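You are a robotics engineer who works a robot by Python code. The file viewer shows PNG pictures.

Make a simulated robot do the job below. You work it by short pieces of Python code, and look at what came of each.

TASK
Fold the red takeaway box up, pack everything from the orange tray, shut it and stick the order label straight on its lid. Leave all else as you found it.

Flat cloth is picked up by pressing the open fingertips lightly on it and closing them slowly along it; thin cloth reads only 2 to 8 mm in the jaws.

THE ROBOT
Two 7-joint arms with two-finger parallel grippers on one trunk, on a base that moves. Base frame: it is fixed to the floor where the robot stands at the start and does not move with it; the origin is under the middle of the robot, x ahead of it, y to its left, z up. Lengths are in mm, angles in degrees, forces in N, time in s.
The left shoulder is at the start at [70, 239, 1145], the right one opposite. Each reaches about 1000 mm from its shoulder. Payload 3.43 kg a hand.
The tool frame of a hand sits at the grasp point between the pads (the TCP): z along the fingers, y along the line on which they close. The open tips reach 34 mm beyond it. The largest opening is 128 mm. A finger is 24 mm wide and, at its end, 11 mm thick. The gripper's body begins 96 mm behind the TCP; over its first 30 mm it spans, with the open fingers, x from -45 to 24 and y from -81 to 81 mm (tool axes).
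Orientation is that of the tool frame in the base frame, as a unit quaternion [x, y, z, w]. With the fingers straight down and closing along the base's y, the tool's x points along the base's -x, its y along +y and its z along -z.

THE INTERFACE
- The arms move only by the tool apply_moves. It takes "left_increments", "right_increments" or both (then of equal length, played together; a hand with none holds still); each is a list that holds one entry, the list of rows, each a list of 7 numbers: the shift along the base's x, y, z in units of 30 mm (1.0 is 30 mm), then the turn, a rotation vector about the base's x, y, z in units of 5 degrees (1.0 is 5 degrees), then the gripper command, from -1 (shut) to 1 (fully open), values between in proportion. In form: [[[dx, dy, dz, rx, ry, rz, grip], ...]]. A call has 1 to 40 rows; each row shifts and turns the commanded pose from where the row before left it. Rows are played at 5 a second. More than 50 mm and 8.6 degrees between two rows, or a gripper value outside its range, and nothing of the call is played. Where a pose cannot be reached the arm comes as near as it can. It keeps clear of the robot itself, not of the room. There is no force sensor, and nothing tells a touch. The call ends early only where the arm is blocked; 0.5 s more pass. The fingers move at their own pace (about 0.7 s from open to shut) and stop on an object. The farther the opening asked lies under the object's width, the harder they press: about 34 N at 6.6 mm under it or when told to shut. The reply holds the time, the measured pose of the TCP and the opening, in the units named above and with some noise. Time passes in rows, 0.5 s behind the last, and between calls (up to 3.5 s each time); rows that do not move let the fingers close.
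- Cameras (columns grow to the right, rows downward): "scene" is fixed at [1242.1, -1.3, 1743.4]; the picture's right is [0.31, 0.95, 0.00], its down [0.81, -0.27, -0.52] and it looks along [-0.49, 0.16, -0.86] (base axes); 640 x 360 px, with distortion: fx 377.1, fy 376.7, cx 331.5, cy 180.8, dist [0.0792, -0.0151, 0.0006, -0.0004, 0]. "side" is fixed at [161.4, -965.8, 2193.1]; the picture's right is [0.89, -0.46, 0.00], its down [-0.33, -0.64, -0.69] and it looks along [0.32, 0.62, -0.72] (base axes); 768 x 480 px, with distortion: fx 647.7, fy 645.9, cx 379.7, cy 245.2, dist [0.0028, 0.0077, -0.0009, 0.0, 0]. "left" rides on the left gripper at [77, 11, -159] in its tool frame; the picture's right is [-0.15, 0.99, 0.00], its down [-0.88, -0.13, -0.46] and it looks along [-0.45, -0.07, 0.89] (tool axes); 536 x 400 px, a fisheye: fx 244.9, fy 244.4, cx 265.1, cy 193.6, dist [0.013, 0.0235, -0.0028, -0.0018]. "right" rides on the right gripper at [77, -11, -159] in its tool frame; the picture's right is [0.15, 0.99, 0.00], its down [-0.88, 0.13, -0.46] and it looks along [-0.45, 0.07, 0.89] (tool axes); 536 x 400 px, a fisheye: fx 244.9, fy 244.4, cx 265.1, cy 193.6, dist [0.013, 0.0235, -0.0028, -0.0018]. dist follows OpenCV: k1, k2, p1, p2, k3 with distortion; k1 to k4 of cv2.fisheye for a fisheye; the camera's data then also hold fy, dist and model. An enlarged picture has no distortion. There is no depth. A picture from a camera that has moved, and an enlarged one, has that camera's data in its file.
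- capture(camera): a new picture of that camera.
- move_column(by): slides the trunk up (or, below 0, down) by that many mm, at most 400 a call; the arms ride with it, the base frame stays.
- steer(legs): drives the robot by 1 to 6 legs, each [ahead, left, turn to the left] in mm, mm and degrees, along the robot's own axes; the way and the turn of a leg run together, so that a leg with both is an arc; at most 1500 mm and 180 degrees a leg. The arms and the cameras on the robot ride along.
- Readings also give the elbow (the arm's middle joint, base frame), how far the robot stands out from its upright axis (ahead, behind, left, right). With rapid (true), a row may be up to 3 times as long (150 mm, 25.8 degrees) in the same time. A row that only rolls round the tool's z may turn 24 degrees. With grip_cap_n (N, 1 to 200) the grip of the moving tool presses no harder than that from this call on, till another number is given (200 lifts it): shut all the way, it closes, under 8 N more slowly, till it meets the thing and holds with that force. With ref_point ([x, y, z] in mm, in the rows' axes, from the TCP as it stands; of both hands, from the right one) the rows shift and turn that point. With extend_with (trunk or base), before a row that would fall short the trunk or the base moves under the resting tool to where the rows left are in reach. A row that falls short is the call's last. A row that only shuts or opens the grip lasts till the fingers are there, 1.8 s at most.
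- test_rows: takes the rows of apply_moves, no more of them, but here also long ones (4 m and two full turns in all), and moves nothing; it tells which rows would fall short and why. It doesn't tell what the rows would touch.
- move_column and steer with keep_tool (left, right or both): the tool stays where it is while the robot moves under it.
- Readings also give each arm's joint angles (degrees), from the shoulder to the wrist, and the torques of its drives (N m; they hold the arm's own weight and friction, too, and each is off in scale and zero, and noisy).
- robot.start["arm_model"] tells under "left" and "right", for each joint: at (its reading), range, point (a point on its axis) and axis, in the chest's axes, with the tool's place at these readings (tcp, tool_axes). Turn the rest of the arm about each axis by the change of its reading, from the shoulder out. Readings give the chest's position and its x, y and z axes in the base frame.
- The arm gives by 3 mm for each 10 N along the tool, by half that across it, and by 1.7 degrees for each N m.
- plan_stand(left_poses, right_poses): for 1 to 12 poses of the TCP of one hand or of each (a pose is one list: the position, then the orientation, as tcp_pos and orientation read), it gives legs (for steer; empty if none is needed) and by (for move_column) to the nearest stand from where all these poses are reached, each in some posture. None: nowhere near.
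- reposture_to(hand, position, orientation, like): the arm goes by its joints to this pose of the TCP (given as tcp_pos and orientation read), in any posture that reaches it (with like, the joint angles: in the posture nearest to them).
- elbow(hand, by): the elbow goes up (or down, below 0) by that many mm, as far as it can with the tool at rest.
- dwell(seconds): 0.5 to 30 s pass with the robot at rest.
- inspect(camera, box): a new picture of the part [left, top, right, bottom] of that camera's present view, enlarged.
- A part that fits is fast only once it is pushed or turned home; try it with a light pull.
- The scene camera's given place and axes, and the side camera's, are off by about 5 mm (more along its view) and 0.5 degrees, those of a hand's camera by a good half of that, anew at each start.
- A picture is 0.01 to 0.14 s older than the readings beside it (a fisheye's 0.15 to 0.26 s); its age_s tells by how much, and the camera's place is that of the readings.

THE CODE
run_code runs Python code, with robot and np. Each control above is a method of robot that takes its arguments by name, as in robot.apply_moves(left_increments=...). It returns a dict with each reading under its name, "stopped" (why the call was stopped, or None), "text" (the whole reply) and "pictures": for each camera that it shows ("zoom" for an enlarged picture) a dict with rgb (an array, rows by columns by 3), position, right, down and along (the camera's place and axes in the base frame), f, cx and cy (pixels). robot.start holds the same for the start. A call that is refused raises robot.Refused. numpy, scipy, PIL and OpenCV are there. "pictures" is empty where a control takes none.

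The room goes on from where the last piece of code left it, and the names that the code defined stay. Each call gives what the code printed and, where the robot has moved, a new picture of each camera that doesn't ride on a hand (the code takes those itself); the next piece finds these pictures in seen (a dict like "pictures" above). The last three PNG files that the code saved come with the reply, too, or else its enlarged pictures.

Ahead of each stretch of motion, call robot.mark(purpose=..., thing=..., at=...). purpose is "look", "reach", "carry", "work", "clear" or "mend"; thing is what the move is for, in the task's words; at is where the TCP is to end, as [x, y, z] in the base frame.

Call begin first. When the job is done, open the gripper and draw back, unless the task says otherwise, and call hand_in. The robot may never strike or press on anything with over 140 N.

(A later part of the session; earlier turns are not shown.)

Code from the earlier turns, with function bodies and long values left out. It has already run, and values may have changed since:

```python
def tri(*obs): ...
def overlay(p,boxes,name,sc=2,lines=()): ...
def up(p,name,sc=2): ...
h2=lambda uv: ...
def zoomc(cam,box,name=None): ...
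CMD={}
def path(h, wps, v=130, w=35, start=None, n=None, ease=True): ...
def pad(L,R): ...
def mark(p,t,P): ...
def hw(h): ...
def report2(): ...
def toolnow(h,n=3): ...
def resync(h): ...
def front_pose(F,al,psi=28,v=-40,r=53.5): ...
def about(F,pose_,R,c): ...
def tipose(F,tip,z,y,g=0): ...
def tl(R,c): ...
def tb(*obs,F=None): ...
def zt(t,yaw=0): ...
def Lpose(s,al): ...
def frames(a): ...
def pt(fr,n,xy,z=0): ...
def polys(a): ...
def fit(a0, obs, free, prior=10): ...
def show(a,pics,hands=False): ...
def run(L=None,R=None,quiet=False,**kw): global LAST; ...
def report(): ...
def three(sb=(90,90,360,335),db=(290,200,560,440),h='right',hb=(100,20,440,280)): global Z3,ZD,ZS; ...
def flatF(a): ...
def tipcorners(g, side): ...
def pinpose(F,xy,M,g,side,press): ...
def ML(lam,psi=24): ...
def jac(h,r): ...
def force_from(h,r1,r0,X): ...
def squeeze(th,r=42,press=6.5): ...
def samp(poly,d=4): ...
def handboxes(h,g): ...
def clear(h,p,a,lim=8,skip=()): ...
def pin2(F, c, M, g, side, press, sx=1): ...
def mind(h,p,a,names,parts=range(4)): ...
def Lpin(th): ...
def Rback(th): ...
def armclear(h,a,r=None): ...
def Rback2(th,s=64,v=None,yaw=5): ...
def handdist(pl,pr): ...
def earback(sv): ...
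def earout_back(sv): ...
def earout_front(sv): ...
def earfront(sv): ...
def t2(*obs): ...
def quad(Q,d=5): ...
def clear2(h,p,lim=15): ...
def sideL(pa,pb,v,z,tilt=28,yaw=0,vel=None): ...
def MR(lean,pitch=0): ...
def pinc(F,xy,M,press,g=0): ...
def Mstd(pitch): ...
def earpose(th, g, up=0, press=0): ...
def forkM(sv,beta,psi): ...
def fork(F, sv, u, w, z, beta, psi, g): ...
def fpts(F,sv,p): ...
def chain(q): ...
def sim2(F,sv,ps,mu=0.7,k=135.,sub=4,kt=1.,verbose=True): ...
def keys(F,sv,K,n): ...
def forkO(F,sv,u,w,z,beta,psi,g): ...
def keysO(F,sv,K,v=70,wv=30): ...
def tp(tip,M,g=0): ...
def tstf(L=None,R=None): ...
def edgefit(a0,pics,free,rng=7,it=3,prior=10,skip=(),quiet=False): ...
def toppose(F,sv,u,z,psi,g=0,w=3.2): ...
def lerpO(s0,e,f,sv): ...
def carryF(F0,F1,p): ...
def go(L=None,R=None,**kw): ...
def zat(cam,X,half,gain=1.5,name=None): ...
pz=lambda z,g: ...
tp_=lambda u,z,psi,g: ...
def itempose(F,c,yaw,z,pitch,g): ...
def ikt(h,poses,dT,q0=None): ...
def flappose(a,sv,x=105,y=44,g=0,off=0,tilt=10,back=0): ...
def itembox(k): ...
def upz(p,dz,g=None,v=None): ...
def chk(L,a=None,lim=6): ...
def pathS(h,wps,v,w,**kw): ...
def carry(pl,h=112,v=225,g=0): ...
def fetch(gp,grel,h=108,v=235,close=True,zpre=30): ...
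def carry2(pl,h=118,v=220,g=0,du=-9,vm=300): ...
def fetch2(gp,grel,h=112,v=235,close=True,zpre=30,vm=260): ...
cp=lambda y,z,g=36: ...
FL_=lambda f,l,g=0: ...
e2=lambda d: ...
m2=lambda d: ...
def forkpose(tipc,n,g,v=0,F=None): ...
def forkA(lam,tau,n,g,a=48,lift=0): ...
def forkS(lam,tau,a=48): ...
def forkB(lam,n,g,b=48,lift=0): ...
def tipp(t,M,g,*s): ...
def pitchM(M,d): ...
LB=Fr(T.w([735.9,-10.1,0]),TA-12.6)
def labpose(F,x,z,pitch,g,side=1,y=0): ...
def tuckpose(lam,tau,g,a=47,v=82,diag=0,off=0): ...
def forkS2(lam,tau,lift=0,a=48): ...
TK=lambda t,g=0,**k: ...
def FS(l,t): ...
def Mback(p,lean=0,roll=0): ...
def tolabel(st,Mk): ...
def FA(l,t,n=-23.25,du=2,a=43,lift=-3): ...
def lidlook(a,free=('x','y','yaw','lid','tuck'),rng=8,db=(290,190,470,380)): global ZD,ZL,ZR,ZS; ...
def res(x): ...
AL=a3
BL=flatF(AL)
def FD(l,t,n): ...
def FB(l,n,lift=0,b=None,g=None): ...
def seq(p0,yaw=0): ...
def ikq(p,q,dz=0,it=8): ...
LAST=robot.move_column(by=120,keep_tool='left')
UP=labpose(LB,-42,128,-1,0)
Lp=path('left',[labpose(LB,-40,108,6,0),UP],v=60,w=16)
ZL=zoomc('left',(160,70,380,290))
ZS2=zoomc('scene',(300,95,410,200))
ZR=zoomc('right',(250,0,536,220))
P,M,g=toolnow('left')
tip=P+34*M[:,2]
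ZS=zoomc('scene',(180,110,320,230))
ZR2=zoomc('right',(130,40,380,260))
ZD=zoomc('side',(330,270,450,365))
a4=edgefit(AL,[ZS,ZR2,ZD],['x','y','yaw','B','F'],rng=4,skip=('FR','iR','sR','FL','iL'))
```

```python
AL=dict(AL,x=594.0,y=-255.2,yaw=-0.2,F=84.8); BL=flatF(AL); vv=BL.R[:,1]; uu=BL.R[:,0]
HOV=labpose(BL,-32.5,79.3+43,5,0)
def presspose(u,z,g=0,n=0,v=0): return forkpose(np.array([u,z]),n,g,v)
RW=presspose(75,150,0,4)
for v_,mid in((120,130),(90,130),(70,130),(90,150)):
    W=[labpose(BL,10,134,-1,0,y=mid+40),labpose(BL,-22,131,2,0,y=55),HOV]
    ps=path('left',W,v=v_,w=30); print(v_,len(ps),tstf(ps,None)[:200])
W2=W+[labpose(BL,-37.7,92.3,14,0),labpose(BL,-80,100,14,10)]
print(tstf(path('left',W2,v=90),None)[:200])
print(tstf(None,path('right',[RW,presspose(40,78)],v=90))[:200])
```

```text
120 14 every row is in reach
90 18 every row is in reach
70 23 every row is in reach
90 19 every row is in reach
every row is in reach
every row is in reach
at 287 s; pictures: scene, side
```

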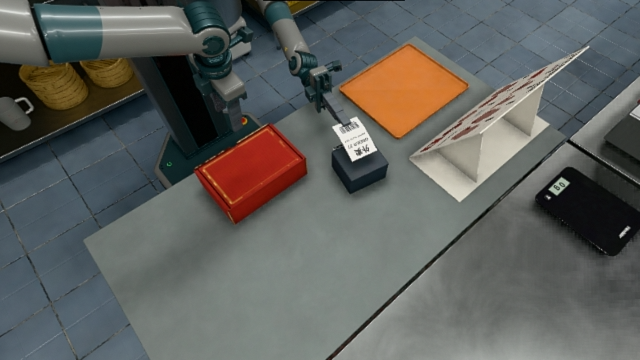

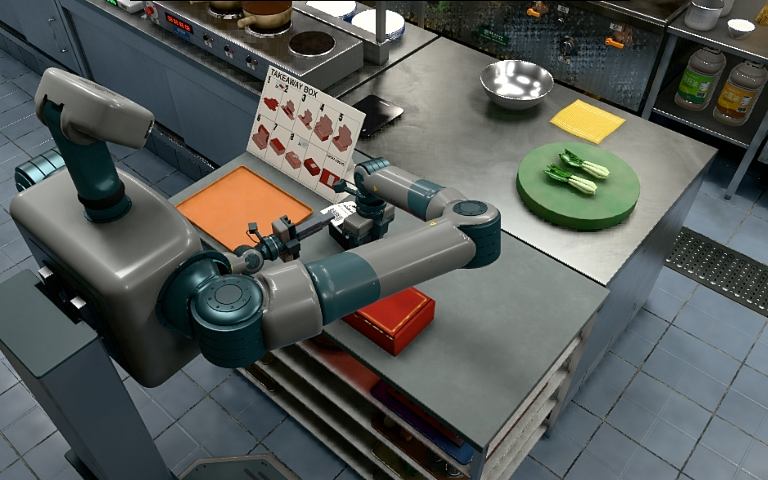

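```python
W=[labpose(BL,10,134,-1,0,y=170),labpose(BL,-22,131,2,0,y=55),HOV]
Lp=path('left',W,v=115,w=30)
print([clear('left',p,AL,20) for p in Lp if clear('left',p,AL,20)],min(handdist(p,CMD['right'])[0] for p in Lp))
mark('carry',"order label, to the middle of the lid",HOV[0]); go(Lp,None)
robot.capture(camera='left'); ZL=zoomc('left',(160,70,380,290)); ZS=zoomc('scene',(190,115,310,225)); ZR=zoomc('right',(160,40,380,260))
tgt=BL.w([[-55.7,38,79.3],[-55.7,-38,79.3],[58.3,-38,79.3],[58.3,38,79.3],[-55.7,38,79.3]])
overlay(ZS,[],'g1.png',lines=[tgt]); overlay(ZR,[],'g2.png',lines=[tgt]); overlay(ZL,[],'g3.png',lines=[tgt]); report2()
```

```text
[] 65
t 291.7
left box [-38.4  -2.2 125.4] err [ 2.7 -1.4  0.1] rot [ 0.  -0.4  0.1] gap 0.0 q [-6, -8, -43, 86, -97, -43, 0] tq [5.76, -10.62, -2.28, 8.76, -0.66, 0.06, 0.13]
right box [-20.6   0.  249.8] err [-0.4 -0.4  1. ] rot [0.1 0.1 0. ] gap 58.6 q [87, 24, -106, 100, -88, 75, -14] tq [26.53, -0.16, 12.76, 0.68, 0.13, 0.21, 0.07]
left settled [-39.1  -1.2 125.3] err [ 2.1 -0.4  0.1] rot [-0.1 -0.3 -0. ]
right settled [-19.4   0.4 249.2] err [ 0.7 -0.   0.4] rot [0.1 0.  0. ]
at 292 s; pictures: scene, side, g1.png, g2.png, g3.png
```

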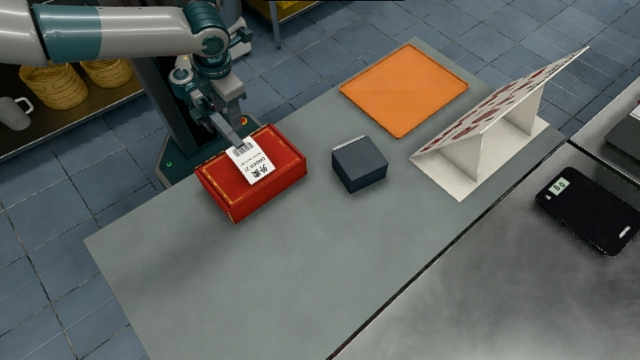

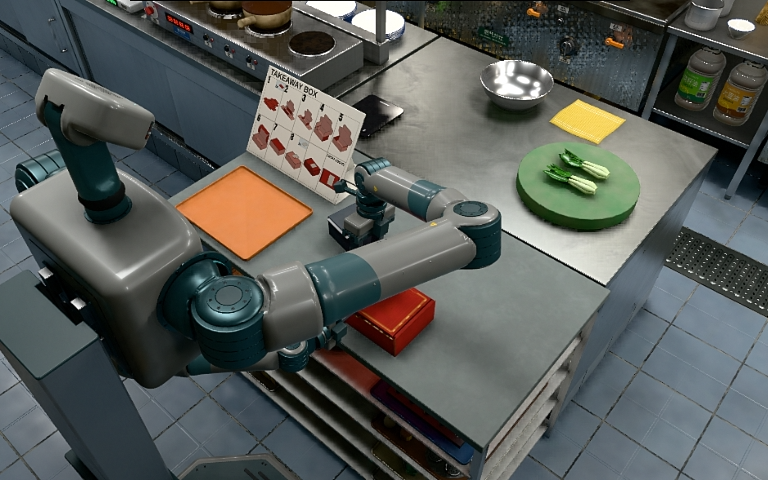

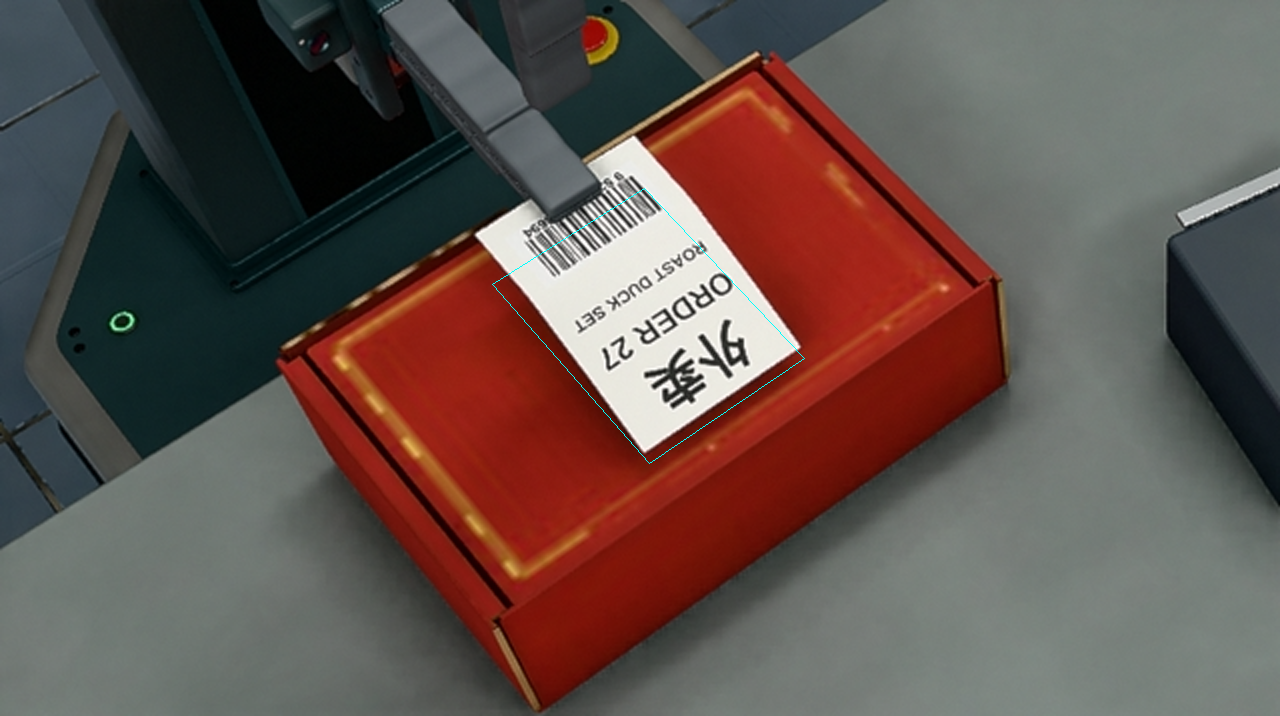

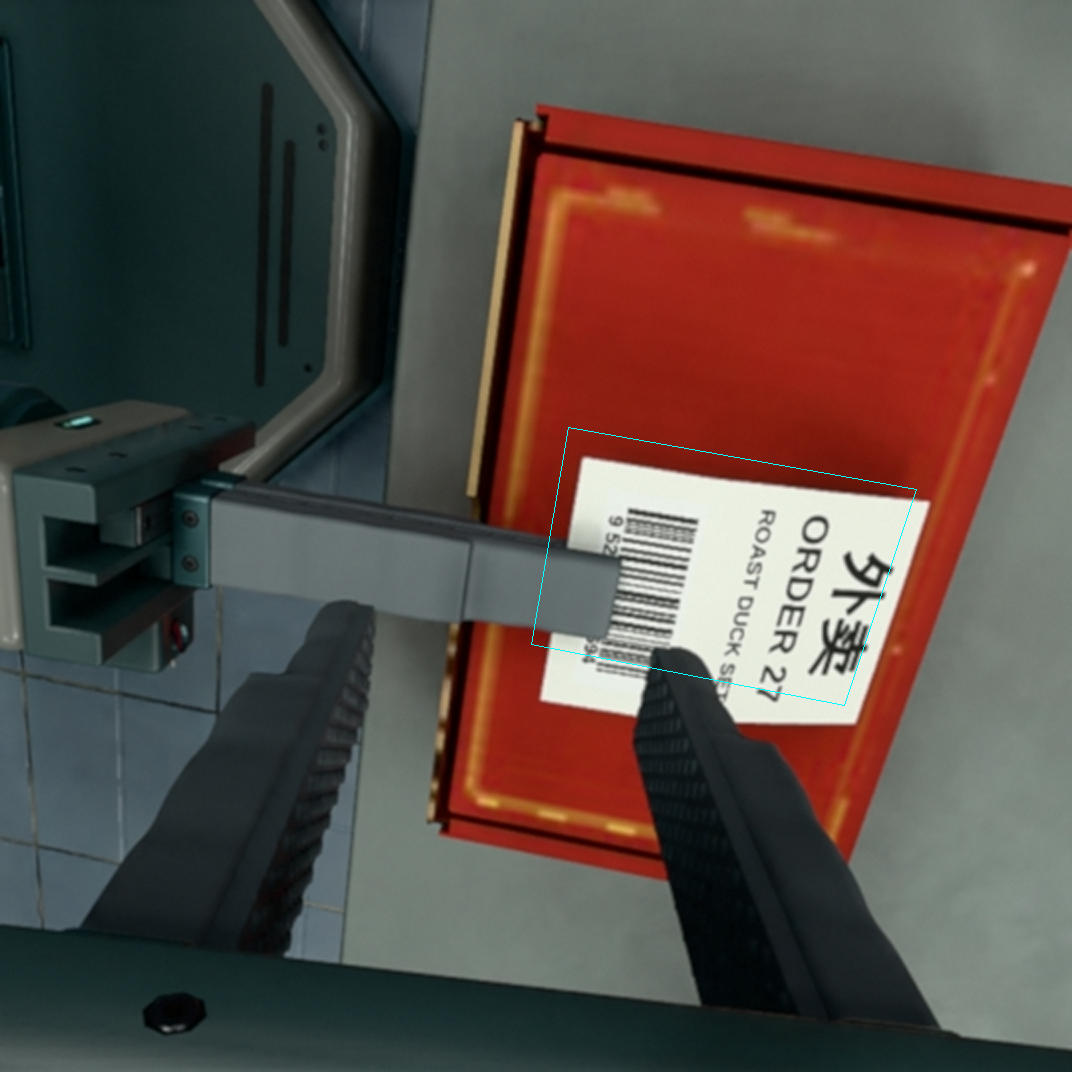

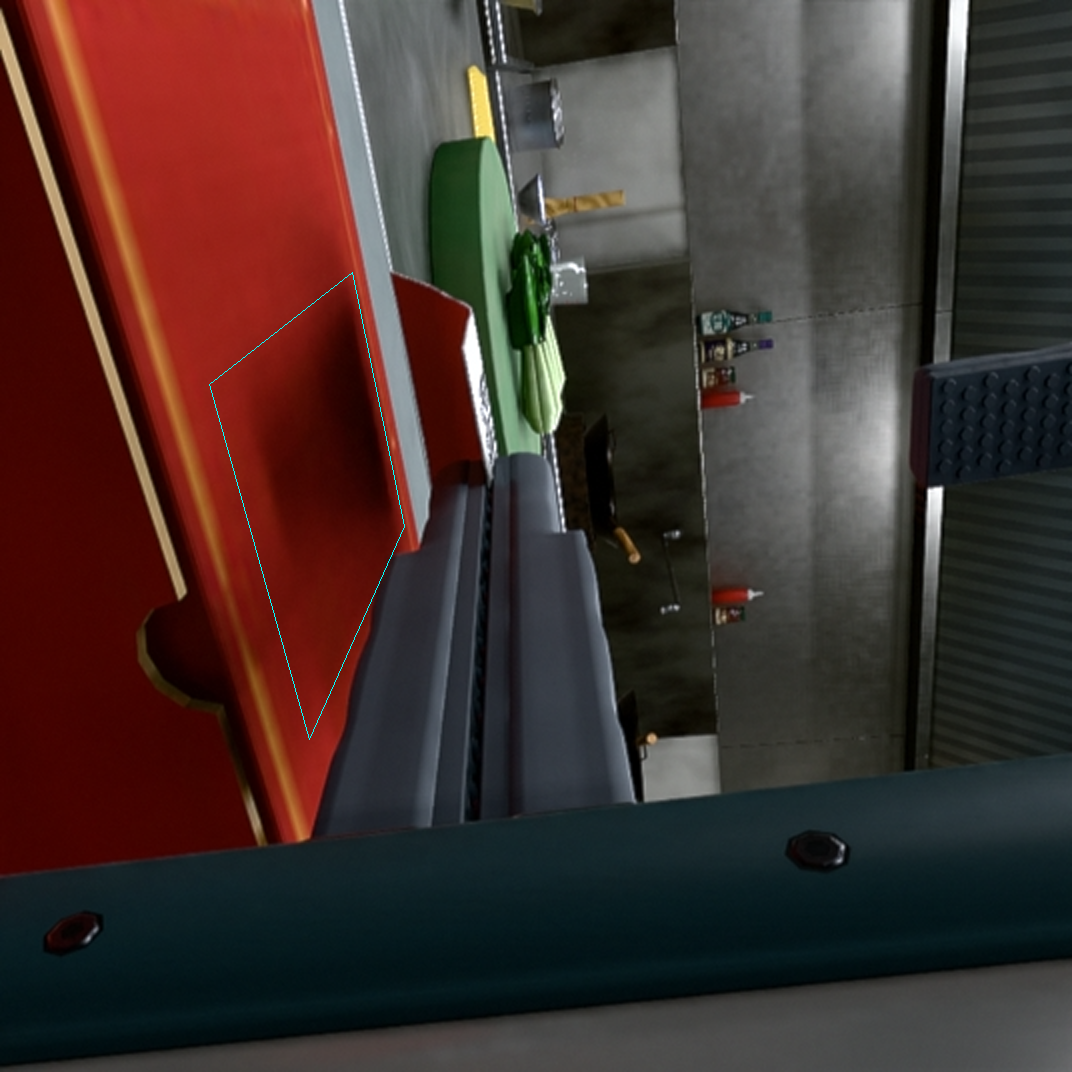

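```python
Q={}
for nm,a_,b_ in[('NL',(635,136),(582,458)),('NR',(474,233),(540,700)),('FL',(800,348),(930,501)),('FR',(644,452),(856,724)),('lidNL',(757,72),(539,154)),('lidNR',(305,354),(449,813)),('goldNL',(749,93),(557,196)),('goldNR',(338,355),(472,799)),('goldFL',(945,288),(1028,269))]:
    X,e=tri((ZS,h2(a_)),(ZR,h2(b_))); Q[nm]=BL.l(X); print(nm,np.round(Q[nm],1),np.round(e,1))
ang=lambda a,b:np.degrees(np.arctan2(b[1]-a[1],b[0]-a[0]))
print('label yaw',ang((Q['NL']+Q['NR'])/2,(Q['FL']+Q['FR'])/2),'lid yaw',ang(Q['lidNR'],Q['lidNL'])-90,ang(Q['goldNR'],Q['goldNL'])-90,ang(Q['goldNL'],Q['goldFL']))
```

```text
NL [-47.   36.4 124.5] [0.7 0.7]
NR [-46.9 -39.6 125.8] [0. 0.]
FL [60.2 36.5 90.9] [0.1 0.1]
FR [ 60.6 -39.4  92.6] [0.1 0.1]
lidNL [-78.  112.5  76.4] [0.2 0.2]
lidNR [ -76.8 -114.6   78. ] [0.1 0.1]
goldNL [-70.8 102.7  76.5] [0.4 0.4]
goldNR [ -67.9 -105.2   78.7] [0.9 0.9]
goldFL [ 68.6 103.1  79.7] [0.1 0.1]
label yaw 0.08820246680895188 lid yaw 0.2981732691261101 0.7798266162381537 0.14975725399113632
at 292 s; pictures: none, as the robot has not moved
```

```python
W=[labpose(BL,-34.6,110.5,5,0,y=.4),labpose(BL,-38.6,100.5,9.5,0,y=.4),labpose(BL,-39.7,91.6,14,0,y=.4)]
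Lp=path('left',W,v=22,w=10)
RW=presspose(40,90,0,0,v=-1)
Rp=path('right',[presspose(25,160,10,4,v=-1),RW],v=95,w=20)
print(len(Lp),len(Rp),clear('left',Lp[-1],AL,10),min(handdist(a_,b_)[0] for a_,b_ in zip(*pad(Lp,Rp)[:2])))
mark('carry',"order label, laid on the lid",Lp[-1][0]); go(Lp,Rp)
robot.capture(camera='left'); ZL=zoomc('left',(160,70,380,290)); ZS=zoomc('scene',(190,115,310,225)); ZR=zoomc('right',(100,30,380,310))
overlay(ZS,[],'g1.png',lines=[tgt]); overlay(ZR,[],'g2.png',lines=[tgt]); overlay(ZL,[],'g3.png',lines=[tgt]); report2()
```

```text
9 10 fing-/F 7, tip-/lid 3, fing-/lid 10, fing-/tuck 10 64
t 294.8
left box [-45.1  -0.5 101.1] err [ 2.4 -0.1  1.3] rot [-0.  -0.1 -0. ] gap 0.0 q [-6, -7, -45, 89, -80, -46, -13] tq [6.36, -11.17, -2.45, 8.65, -0.73, 0.33, 0.1]
right box [ 64.8  -0.4 125.2] err [-0.5  0.9  1.2] rot [ 0.2 -0.  -0. ] gap 0.0 q [77, 18, -109, 79, -99, 65, -24] tq [27.66, -1.07, 11.69, 0.36, 0.1, 0.25, 0.03]
left settled [-45.5  -0.8 102. ] err [ 1.9 -0.4  2.2] rot [-0.2  0.1 -0. ]
right settled [ 65.    1.1 125. ] err [-0.3  2.4  1. ] rot [ 0.2 -0.1 -0. ]
at 295 s; pictures: scene, side, g1.png, g2.png, g3.png
```

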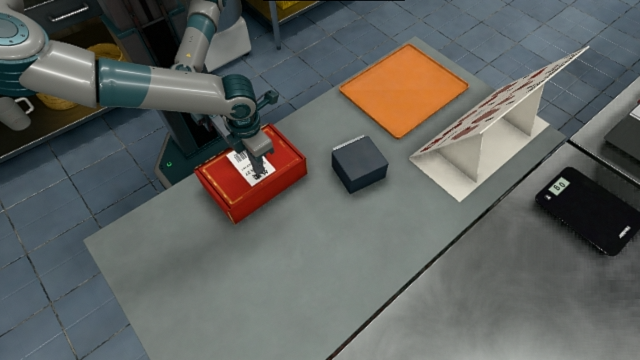

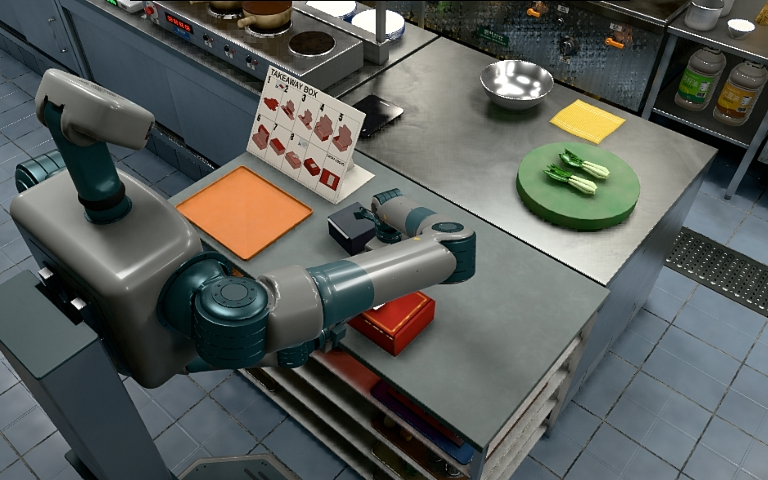

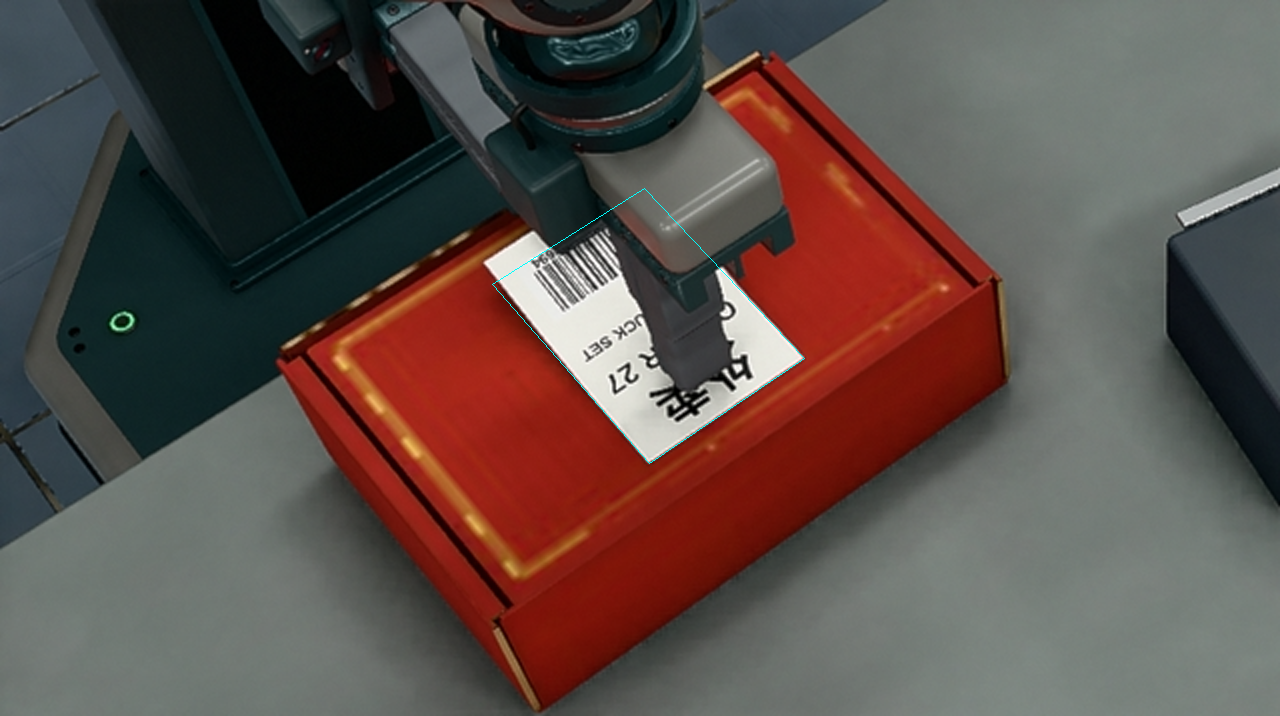

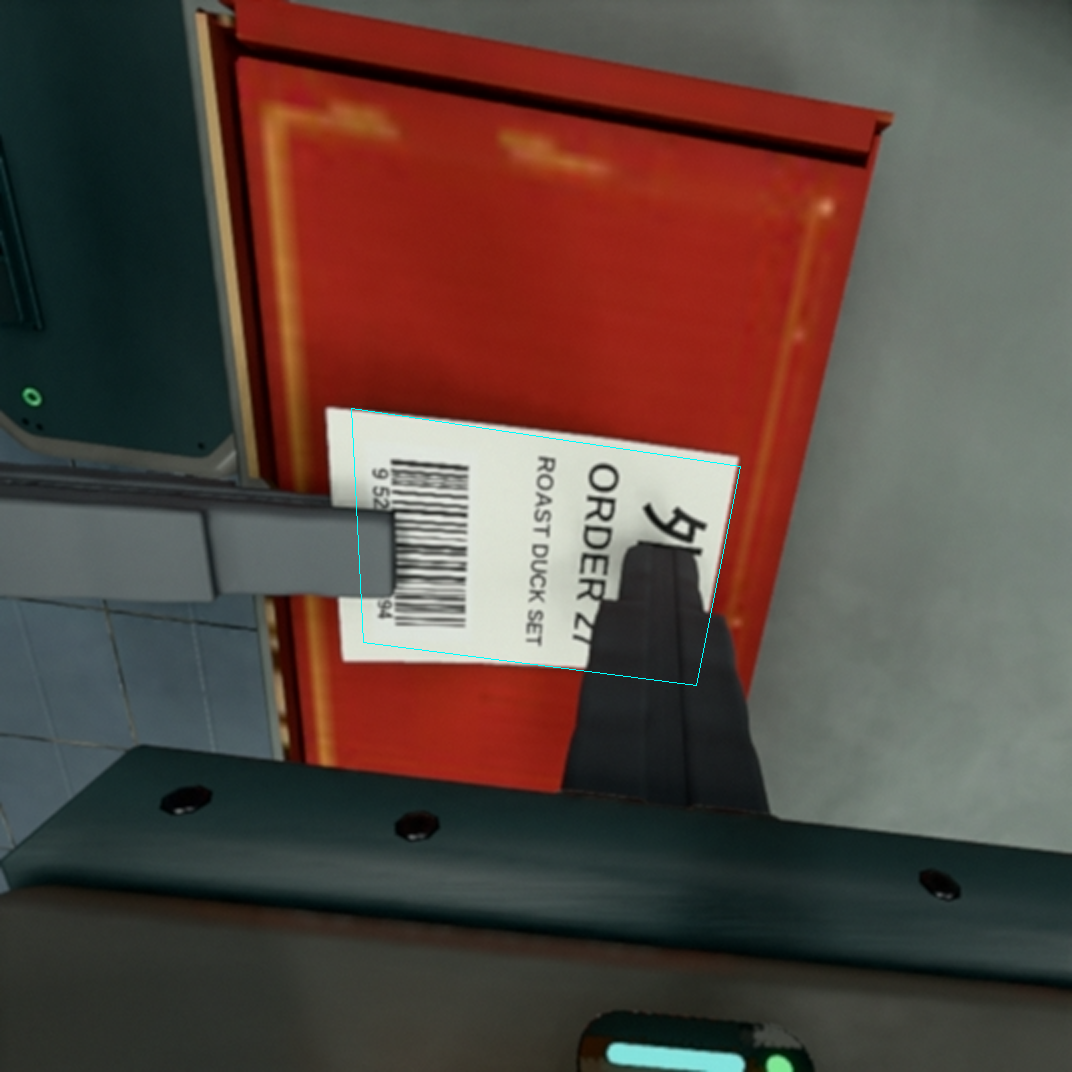

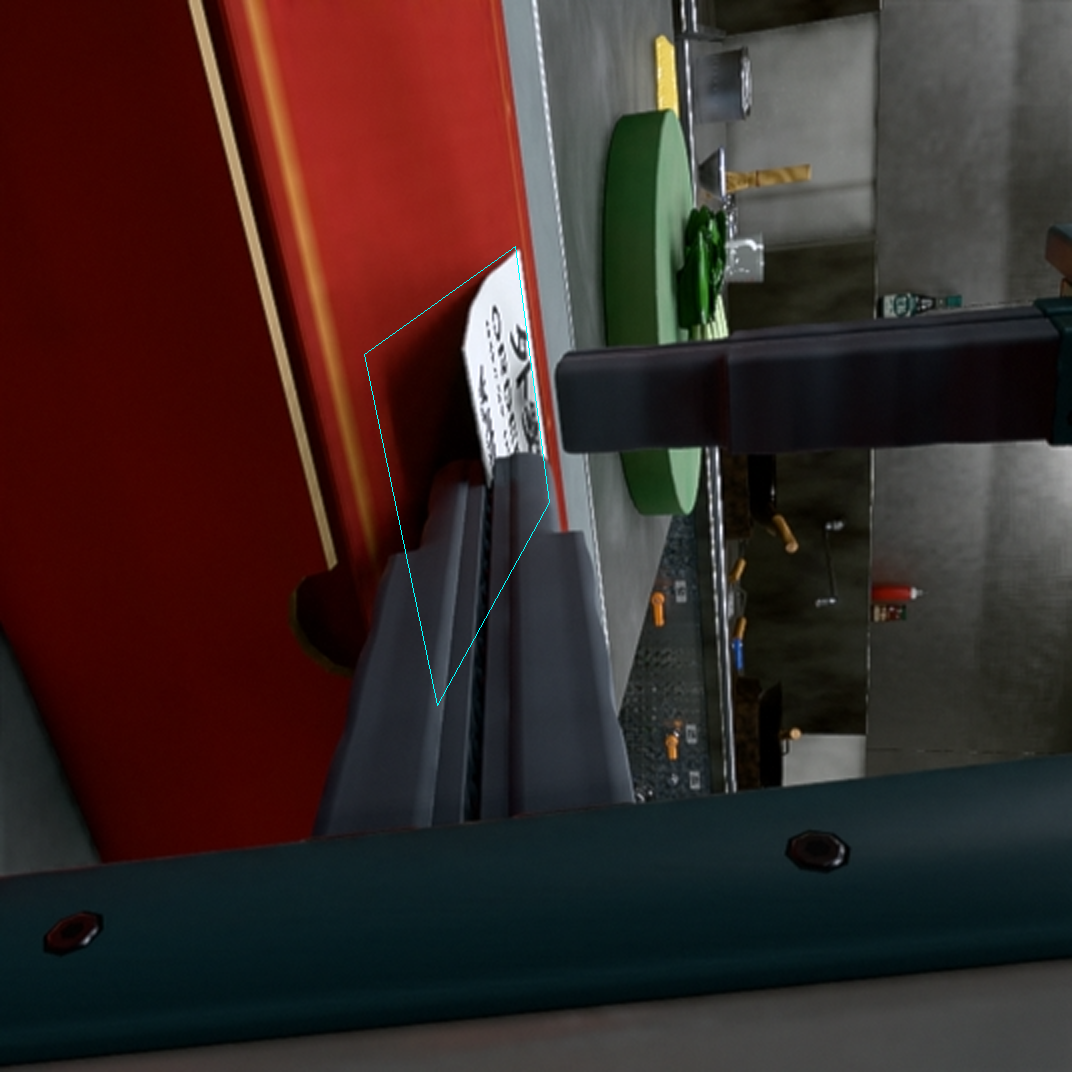

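```python
Rp=path('right',[presspose(40,75.8,0,0,v=-1)],v=22)
mark('work',"order label, its far end pressed on the lid",Rp[-1][0]); go(None,Rp)
o1=labpose(BL,-39.7,94,14,8,y=.4)
Lp=[o1]*2+path('left',[labpose(BL,-62,94,14,8,y=.4),labpose(BL,-105,110,12,14,y=8)],v=55,start=o1)
print([clear('left',p,AL,4) for p in Lp if clear('left',p,AL,4)])
mark('clear',"order label",Lp[-1][0]); go(Lp,None)
robot.capture(camera='left'); ZL=zoomc('left',(160,70,380,290)); ZS=zoomc('scene',(190,115,310,225)); ZR=zoomc('right',(100,30,380,310))
overlay(ZS,[],'g1.png',lines=[tgt]); overlay(ZR,[],'g2.png',lines=[tgt]); overlay(ZL,[],'g3.png',lines=[tgt]); report2()
```

```text
t 296.1
left box [-45.1  -0.5 101.3] err [ 2.4 -0.1  1.5] rot [ 0.1 -0.1 -0.1] gap 0.0 q [-6, -7, -45, 89, -80, -46, -13] tq [6.21, -10.49, -2.85, 8.22, -0.63, 0.49, 0.13]
right box [ 65.5   1.1 112.7] err [0.2 2.3 2.9] rot [ 0.2  0.1 -0. ] gap 0.0 q [76, 17, -110, 78, -100, 64, -24] tq [24.78, -1.71, 9.23, 0.0, -0.18, -0.21, -0.02]
['tip-/lid 2', 'tip-/lid 2', 'tip-/lid 2', 'tip-/lid 2', 'tip-/lid 2, tip-/tuck 4', 'tip-/F 3, tip-/lid 3, tip-/tuck 3', 'tip-/F 4']
t 298.6
left box [-112.8    6.7  115.4] err [ 0.3 -0.2 -1.7] rot [-0.2  0.  -0.1] gap 14.3 q [-13, -4, -48, 96, -86, -48, -11] tq [2.58, -9.17, -3.07, 8.06, -0.81, 0.12, 0.13]
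right box [ 65.1   1.5 111.5] err [-0.1  2.8  1.7] rot [ 0.1  0.1 -0. ] gap 0.0 q [75, 17, -110, 78, -100, 64, -24] tq [25.73, -1.11, 9.44, 0.51, -0.07, -0.11, 0.02]
left settled [-113.6    5.9  116.7] err [-0.6 -1.  -0.4] rot [-0.3  0.1 -0.1]
right settled [ 65.9   1.1 111.4] err [0.7 2.3 1.6] rot [ 0.1 -0.1 -0.1]
at 299 s; pictures: scene, side, g1.png, g2.png, g3.png
```

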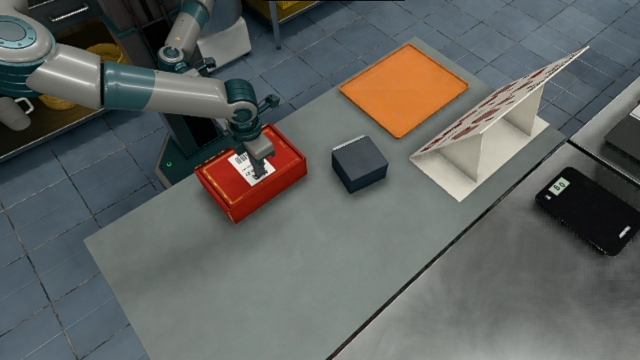

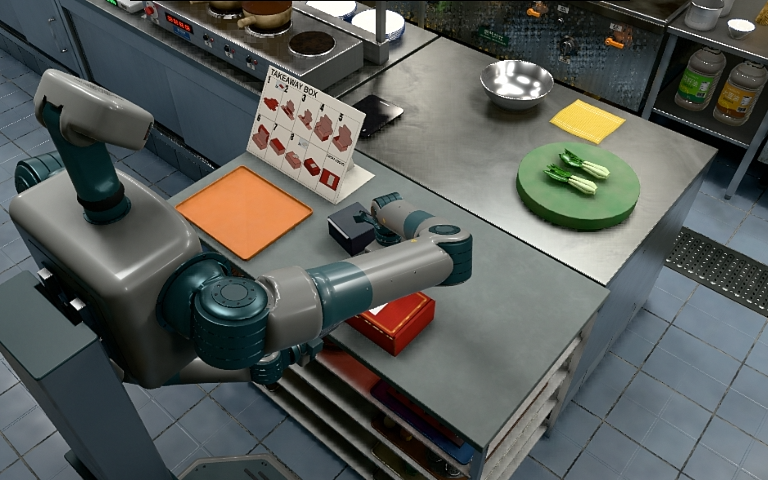

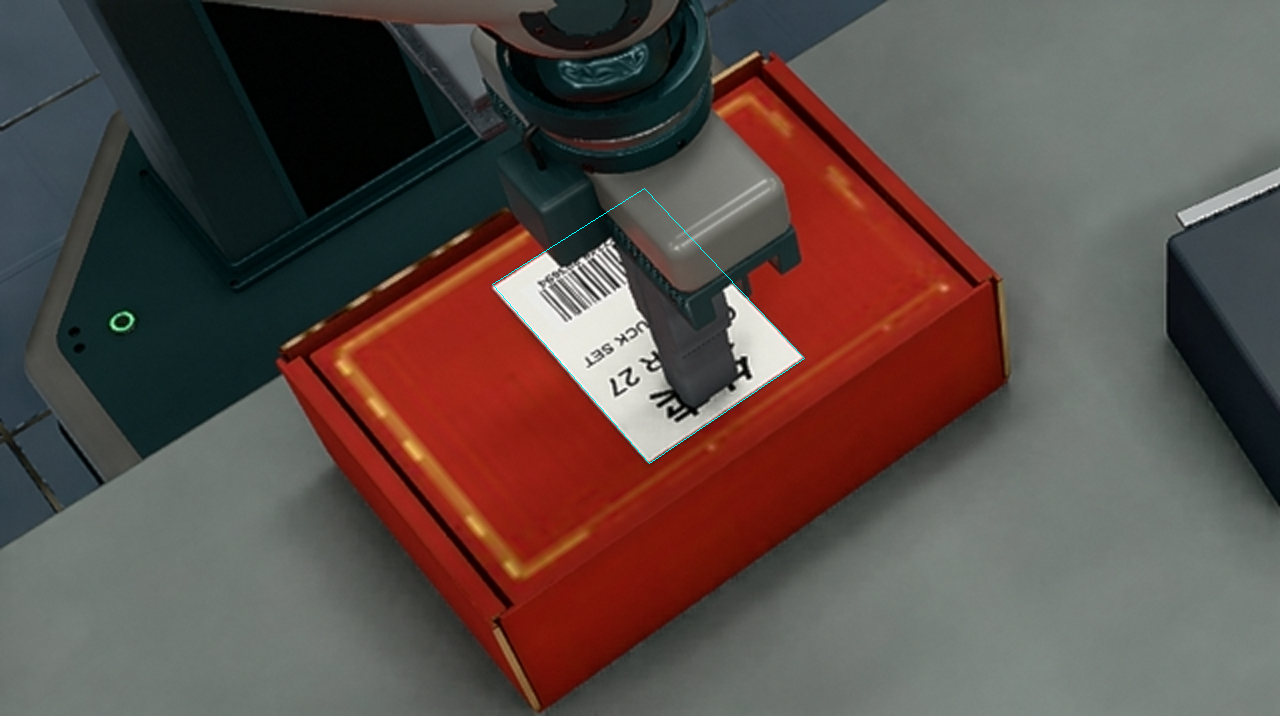

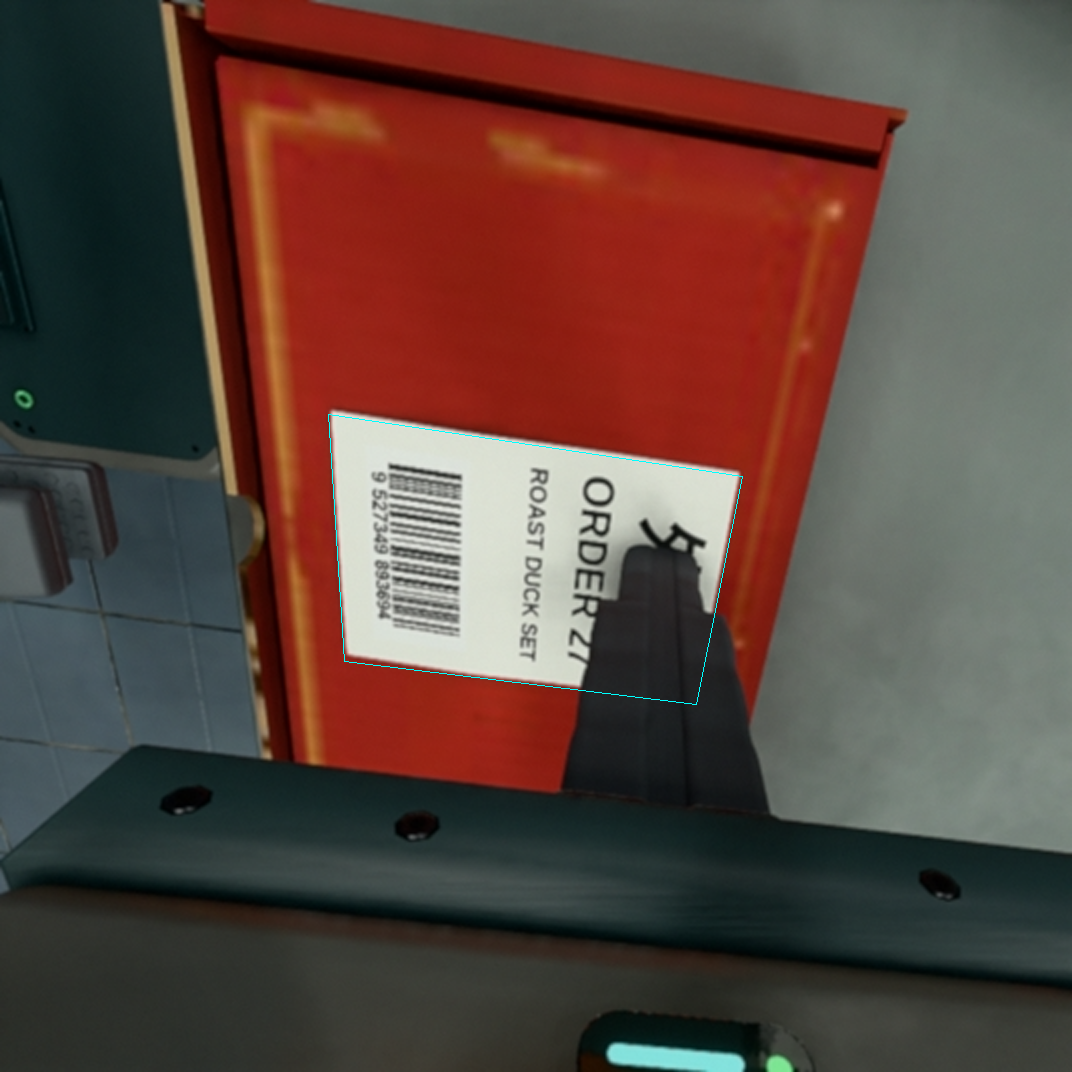

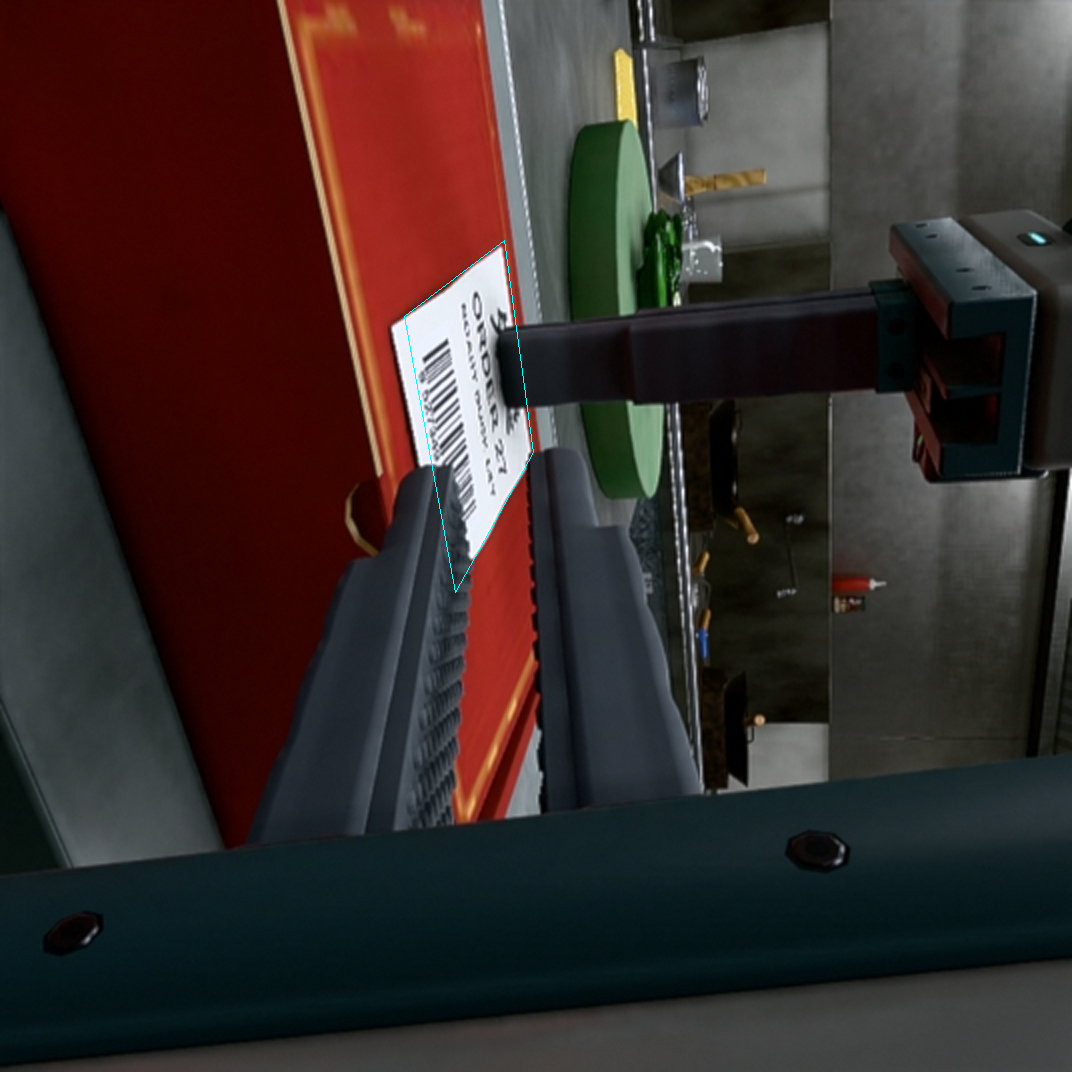

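```python
PP=lambda u,z:presspose(u,z,0,0,v=-2)
Rp=[PP(40,73.6)]*2+[PP(38,80),PP(22,84),PP(4,81),PP(1,75),PP(1,72.3),PP(1,72.3),PP(-1,79),PP(-17,83),PP(-34,80),PP(-37,74),PP(-37,71.2),PP(-37,71.2)]
Rp[0]=presspose(40,73.6,0,0,v=-1); Rp[1]=Rp[0]
print(min(handdist(CMD['left'],p)[0] for p in Rp))
mark('work',"order label, pressed down along its length",Rp[-1][0]); go(None,Rp)
robot.capture(camera='left'); ZL=zoomc('left',(160,70,380,290)); ZS=zoomc('scene',(190,115,310,225)); ZR=zoomc('right',(140,30,420,310))
overlay(ZS,[],'g1.png',lines=[tgt]); overlay(ZR,[],'g2.png',lines=[tgt]); up(ZL,'g3.png'); report2()
```

```text
48
t 301.6
left box [-112.7    7.1  115.9] err [ 0.3  0.2 -1.2] rot [-0.2  0.  -0.1] gap 14.3 q [-13, -4, -48, 96, -86, -48, -11] tq [2.4, -9.29, -2.7, 8.11, -0.76, 0.25, 0.12]
right box [-12.1  -0.3 109.9] err [-0.4  2.3  4.7] rot [ 0.1 -0.2 -0.1] gap 0.0 q [76, 21, -113, 94, -107, 64, -10] tq [20.98, -1.51, 8.04, 1.34, 0.18, -0.15, 0.02]
left settled [-113.5    6.3  117.1] err [-0.5 -0.6  0.1] rot [-0.3  0.1 -0.1]
right settled [-12.2   0.7 109.2] err [-0.5  3.3  4. ] rot [ 0.  -0.3 -0. ]
at 302 s; pictures: scene, side, g1.png, g2.png, g3.png
```

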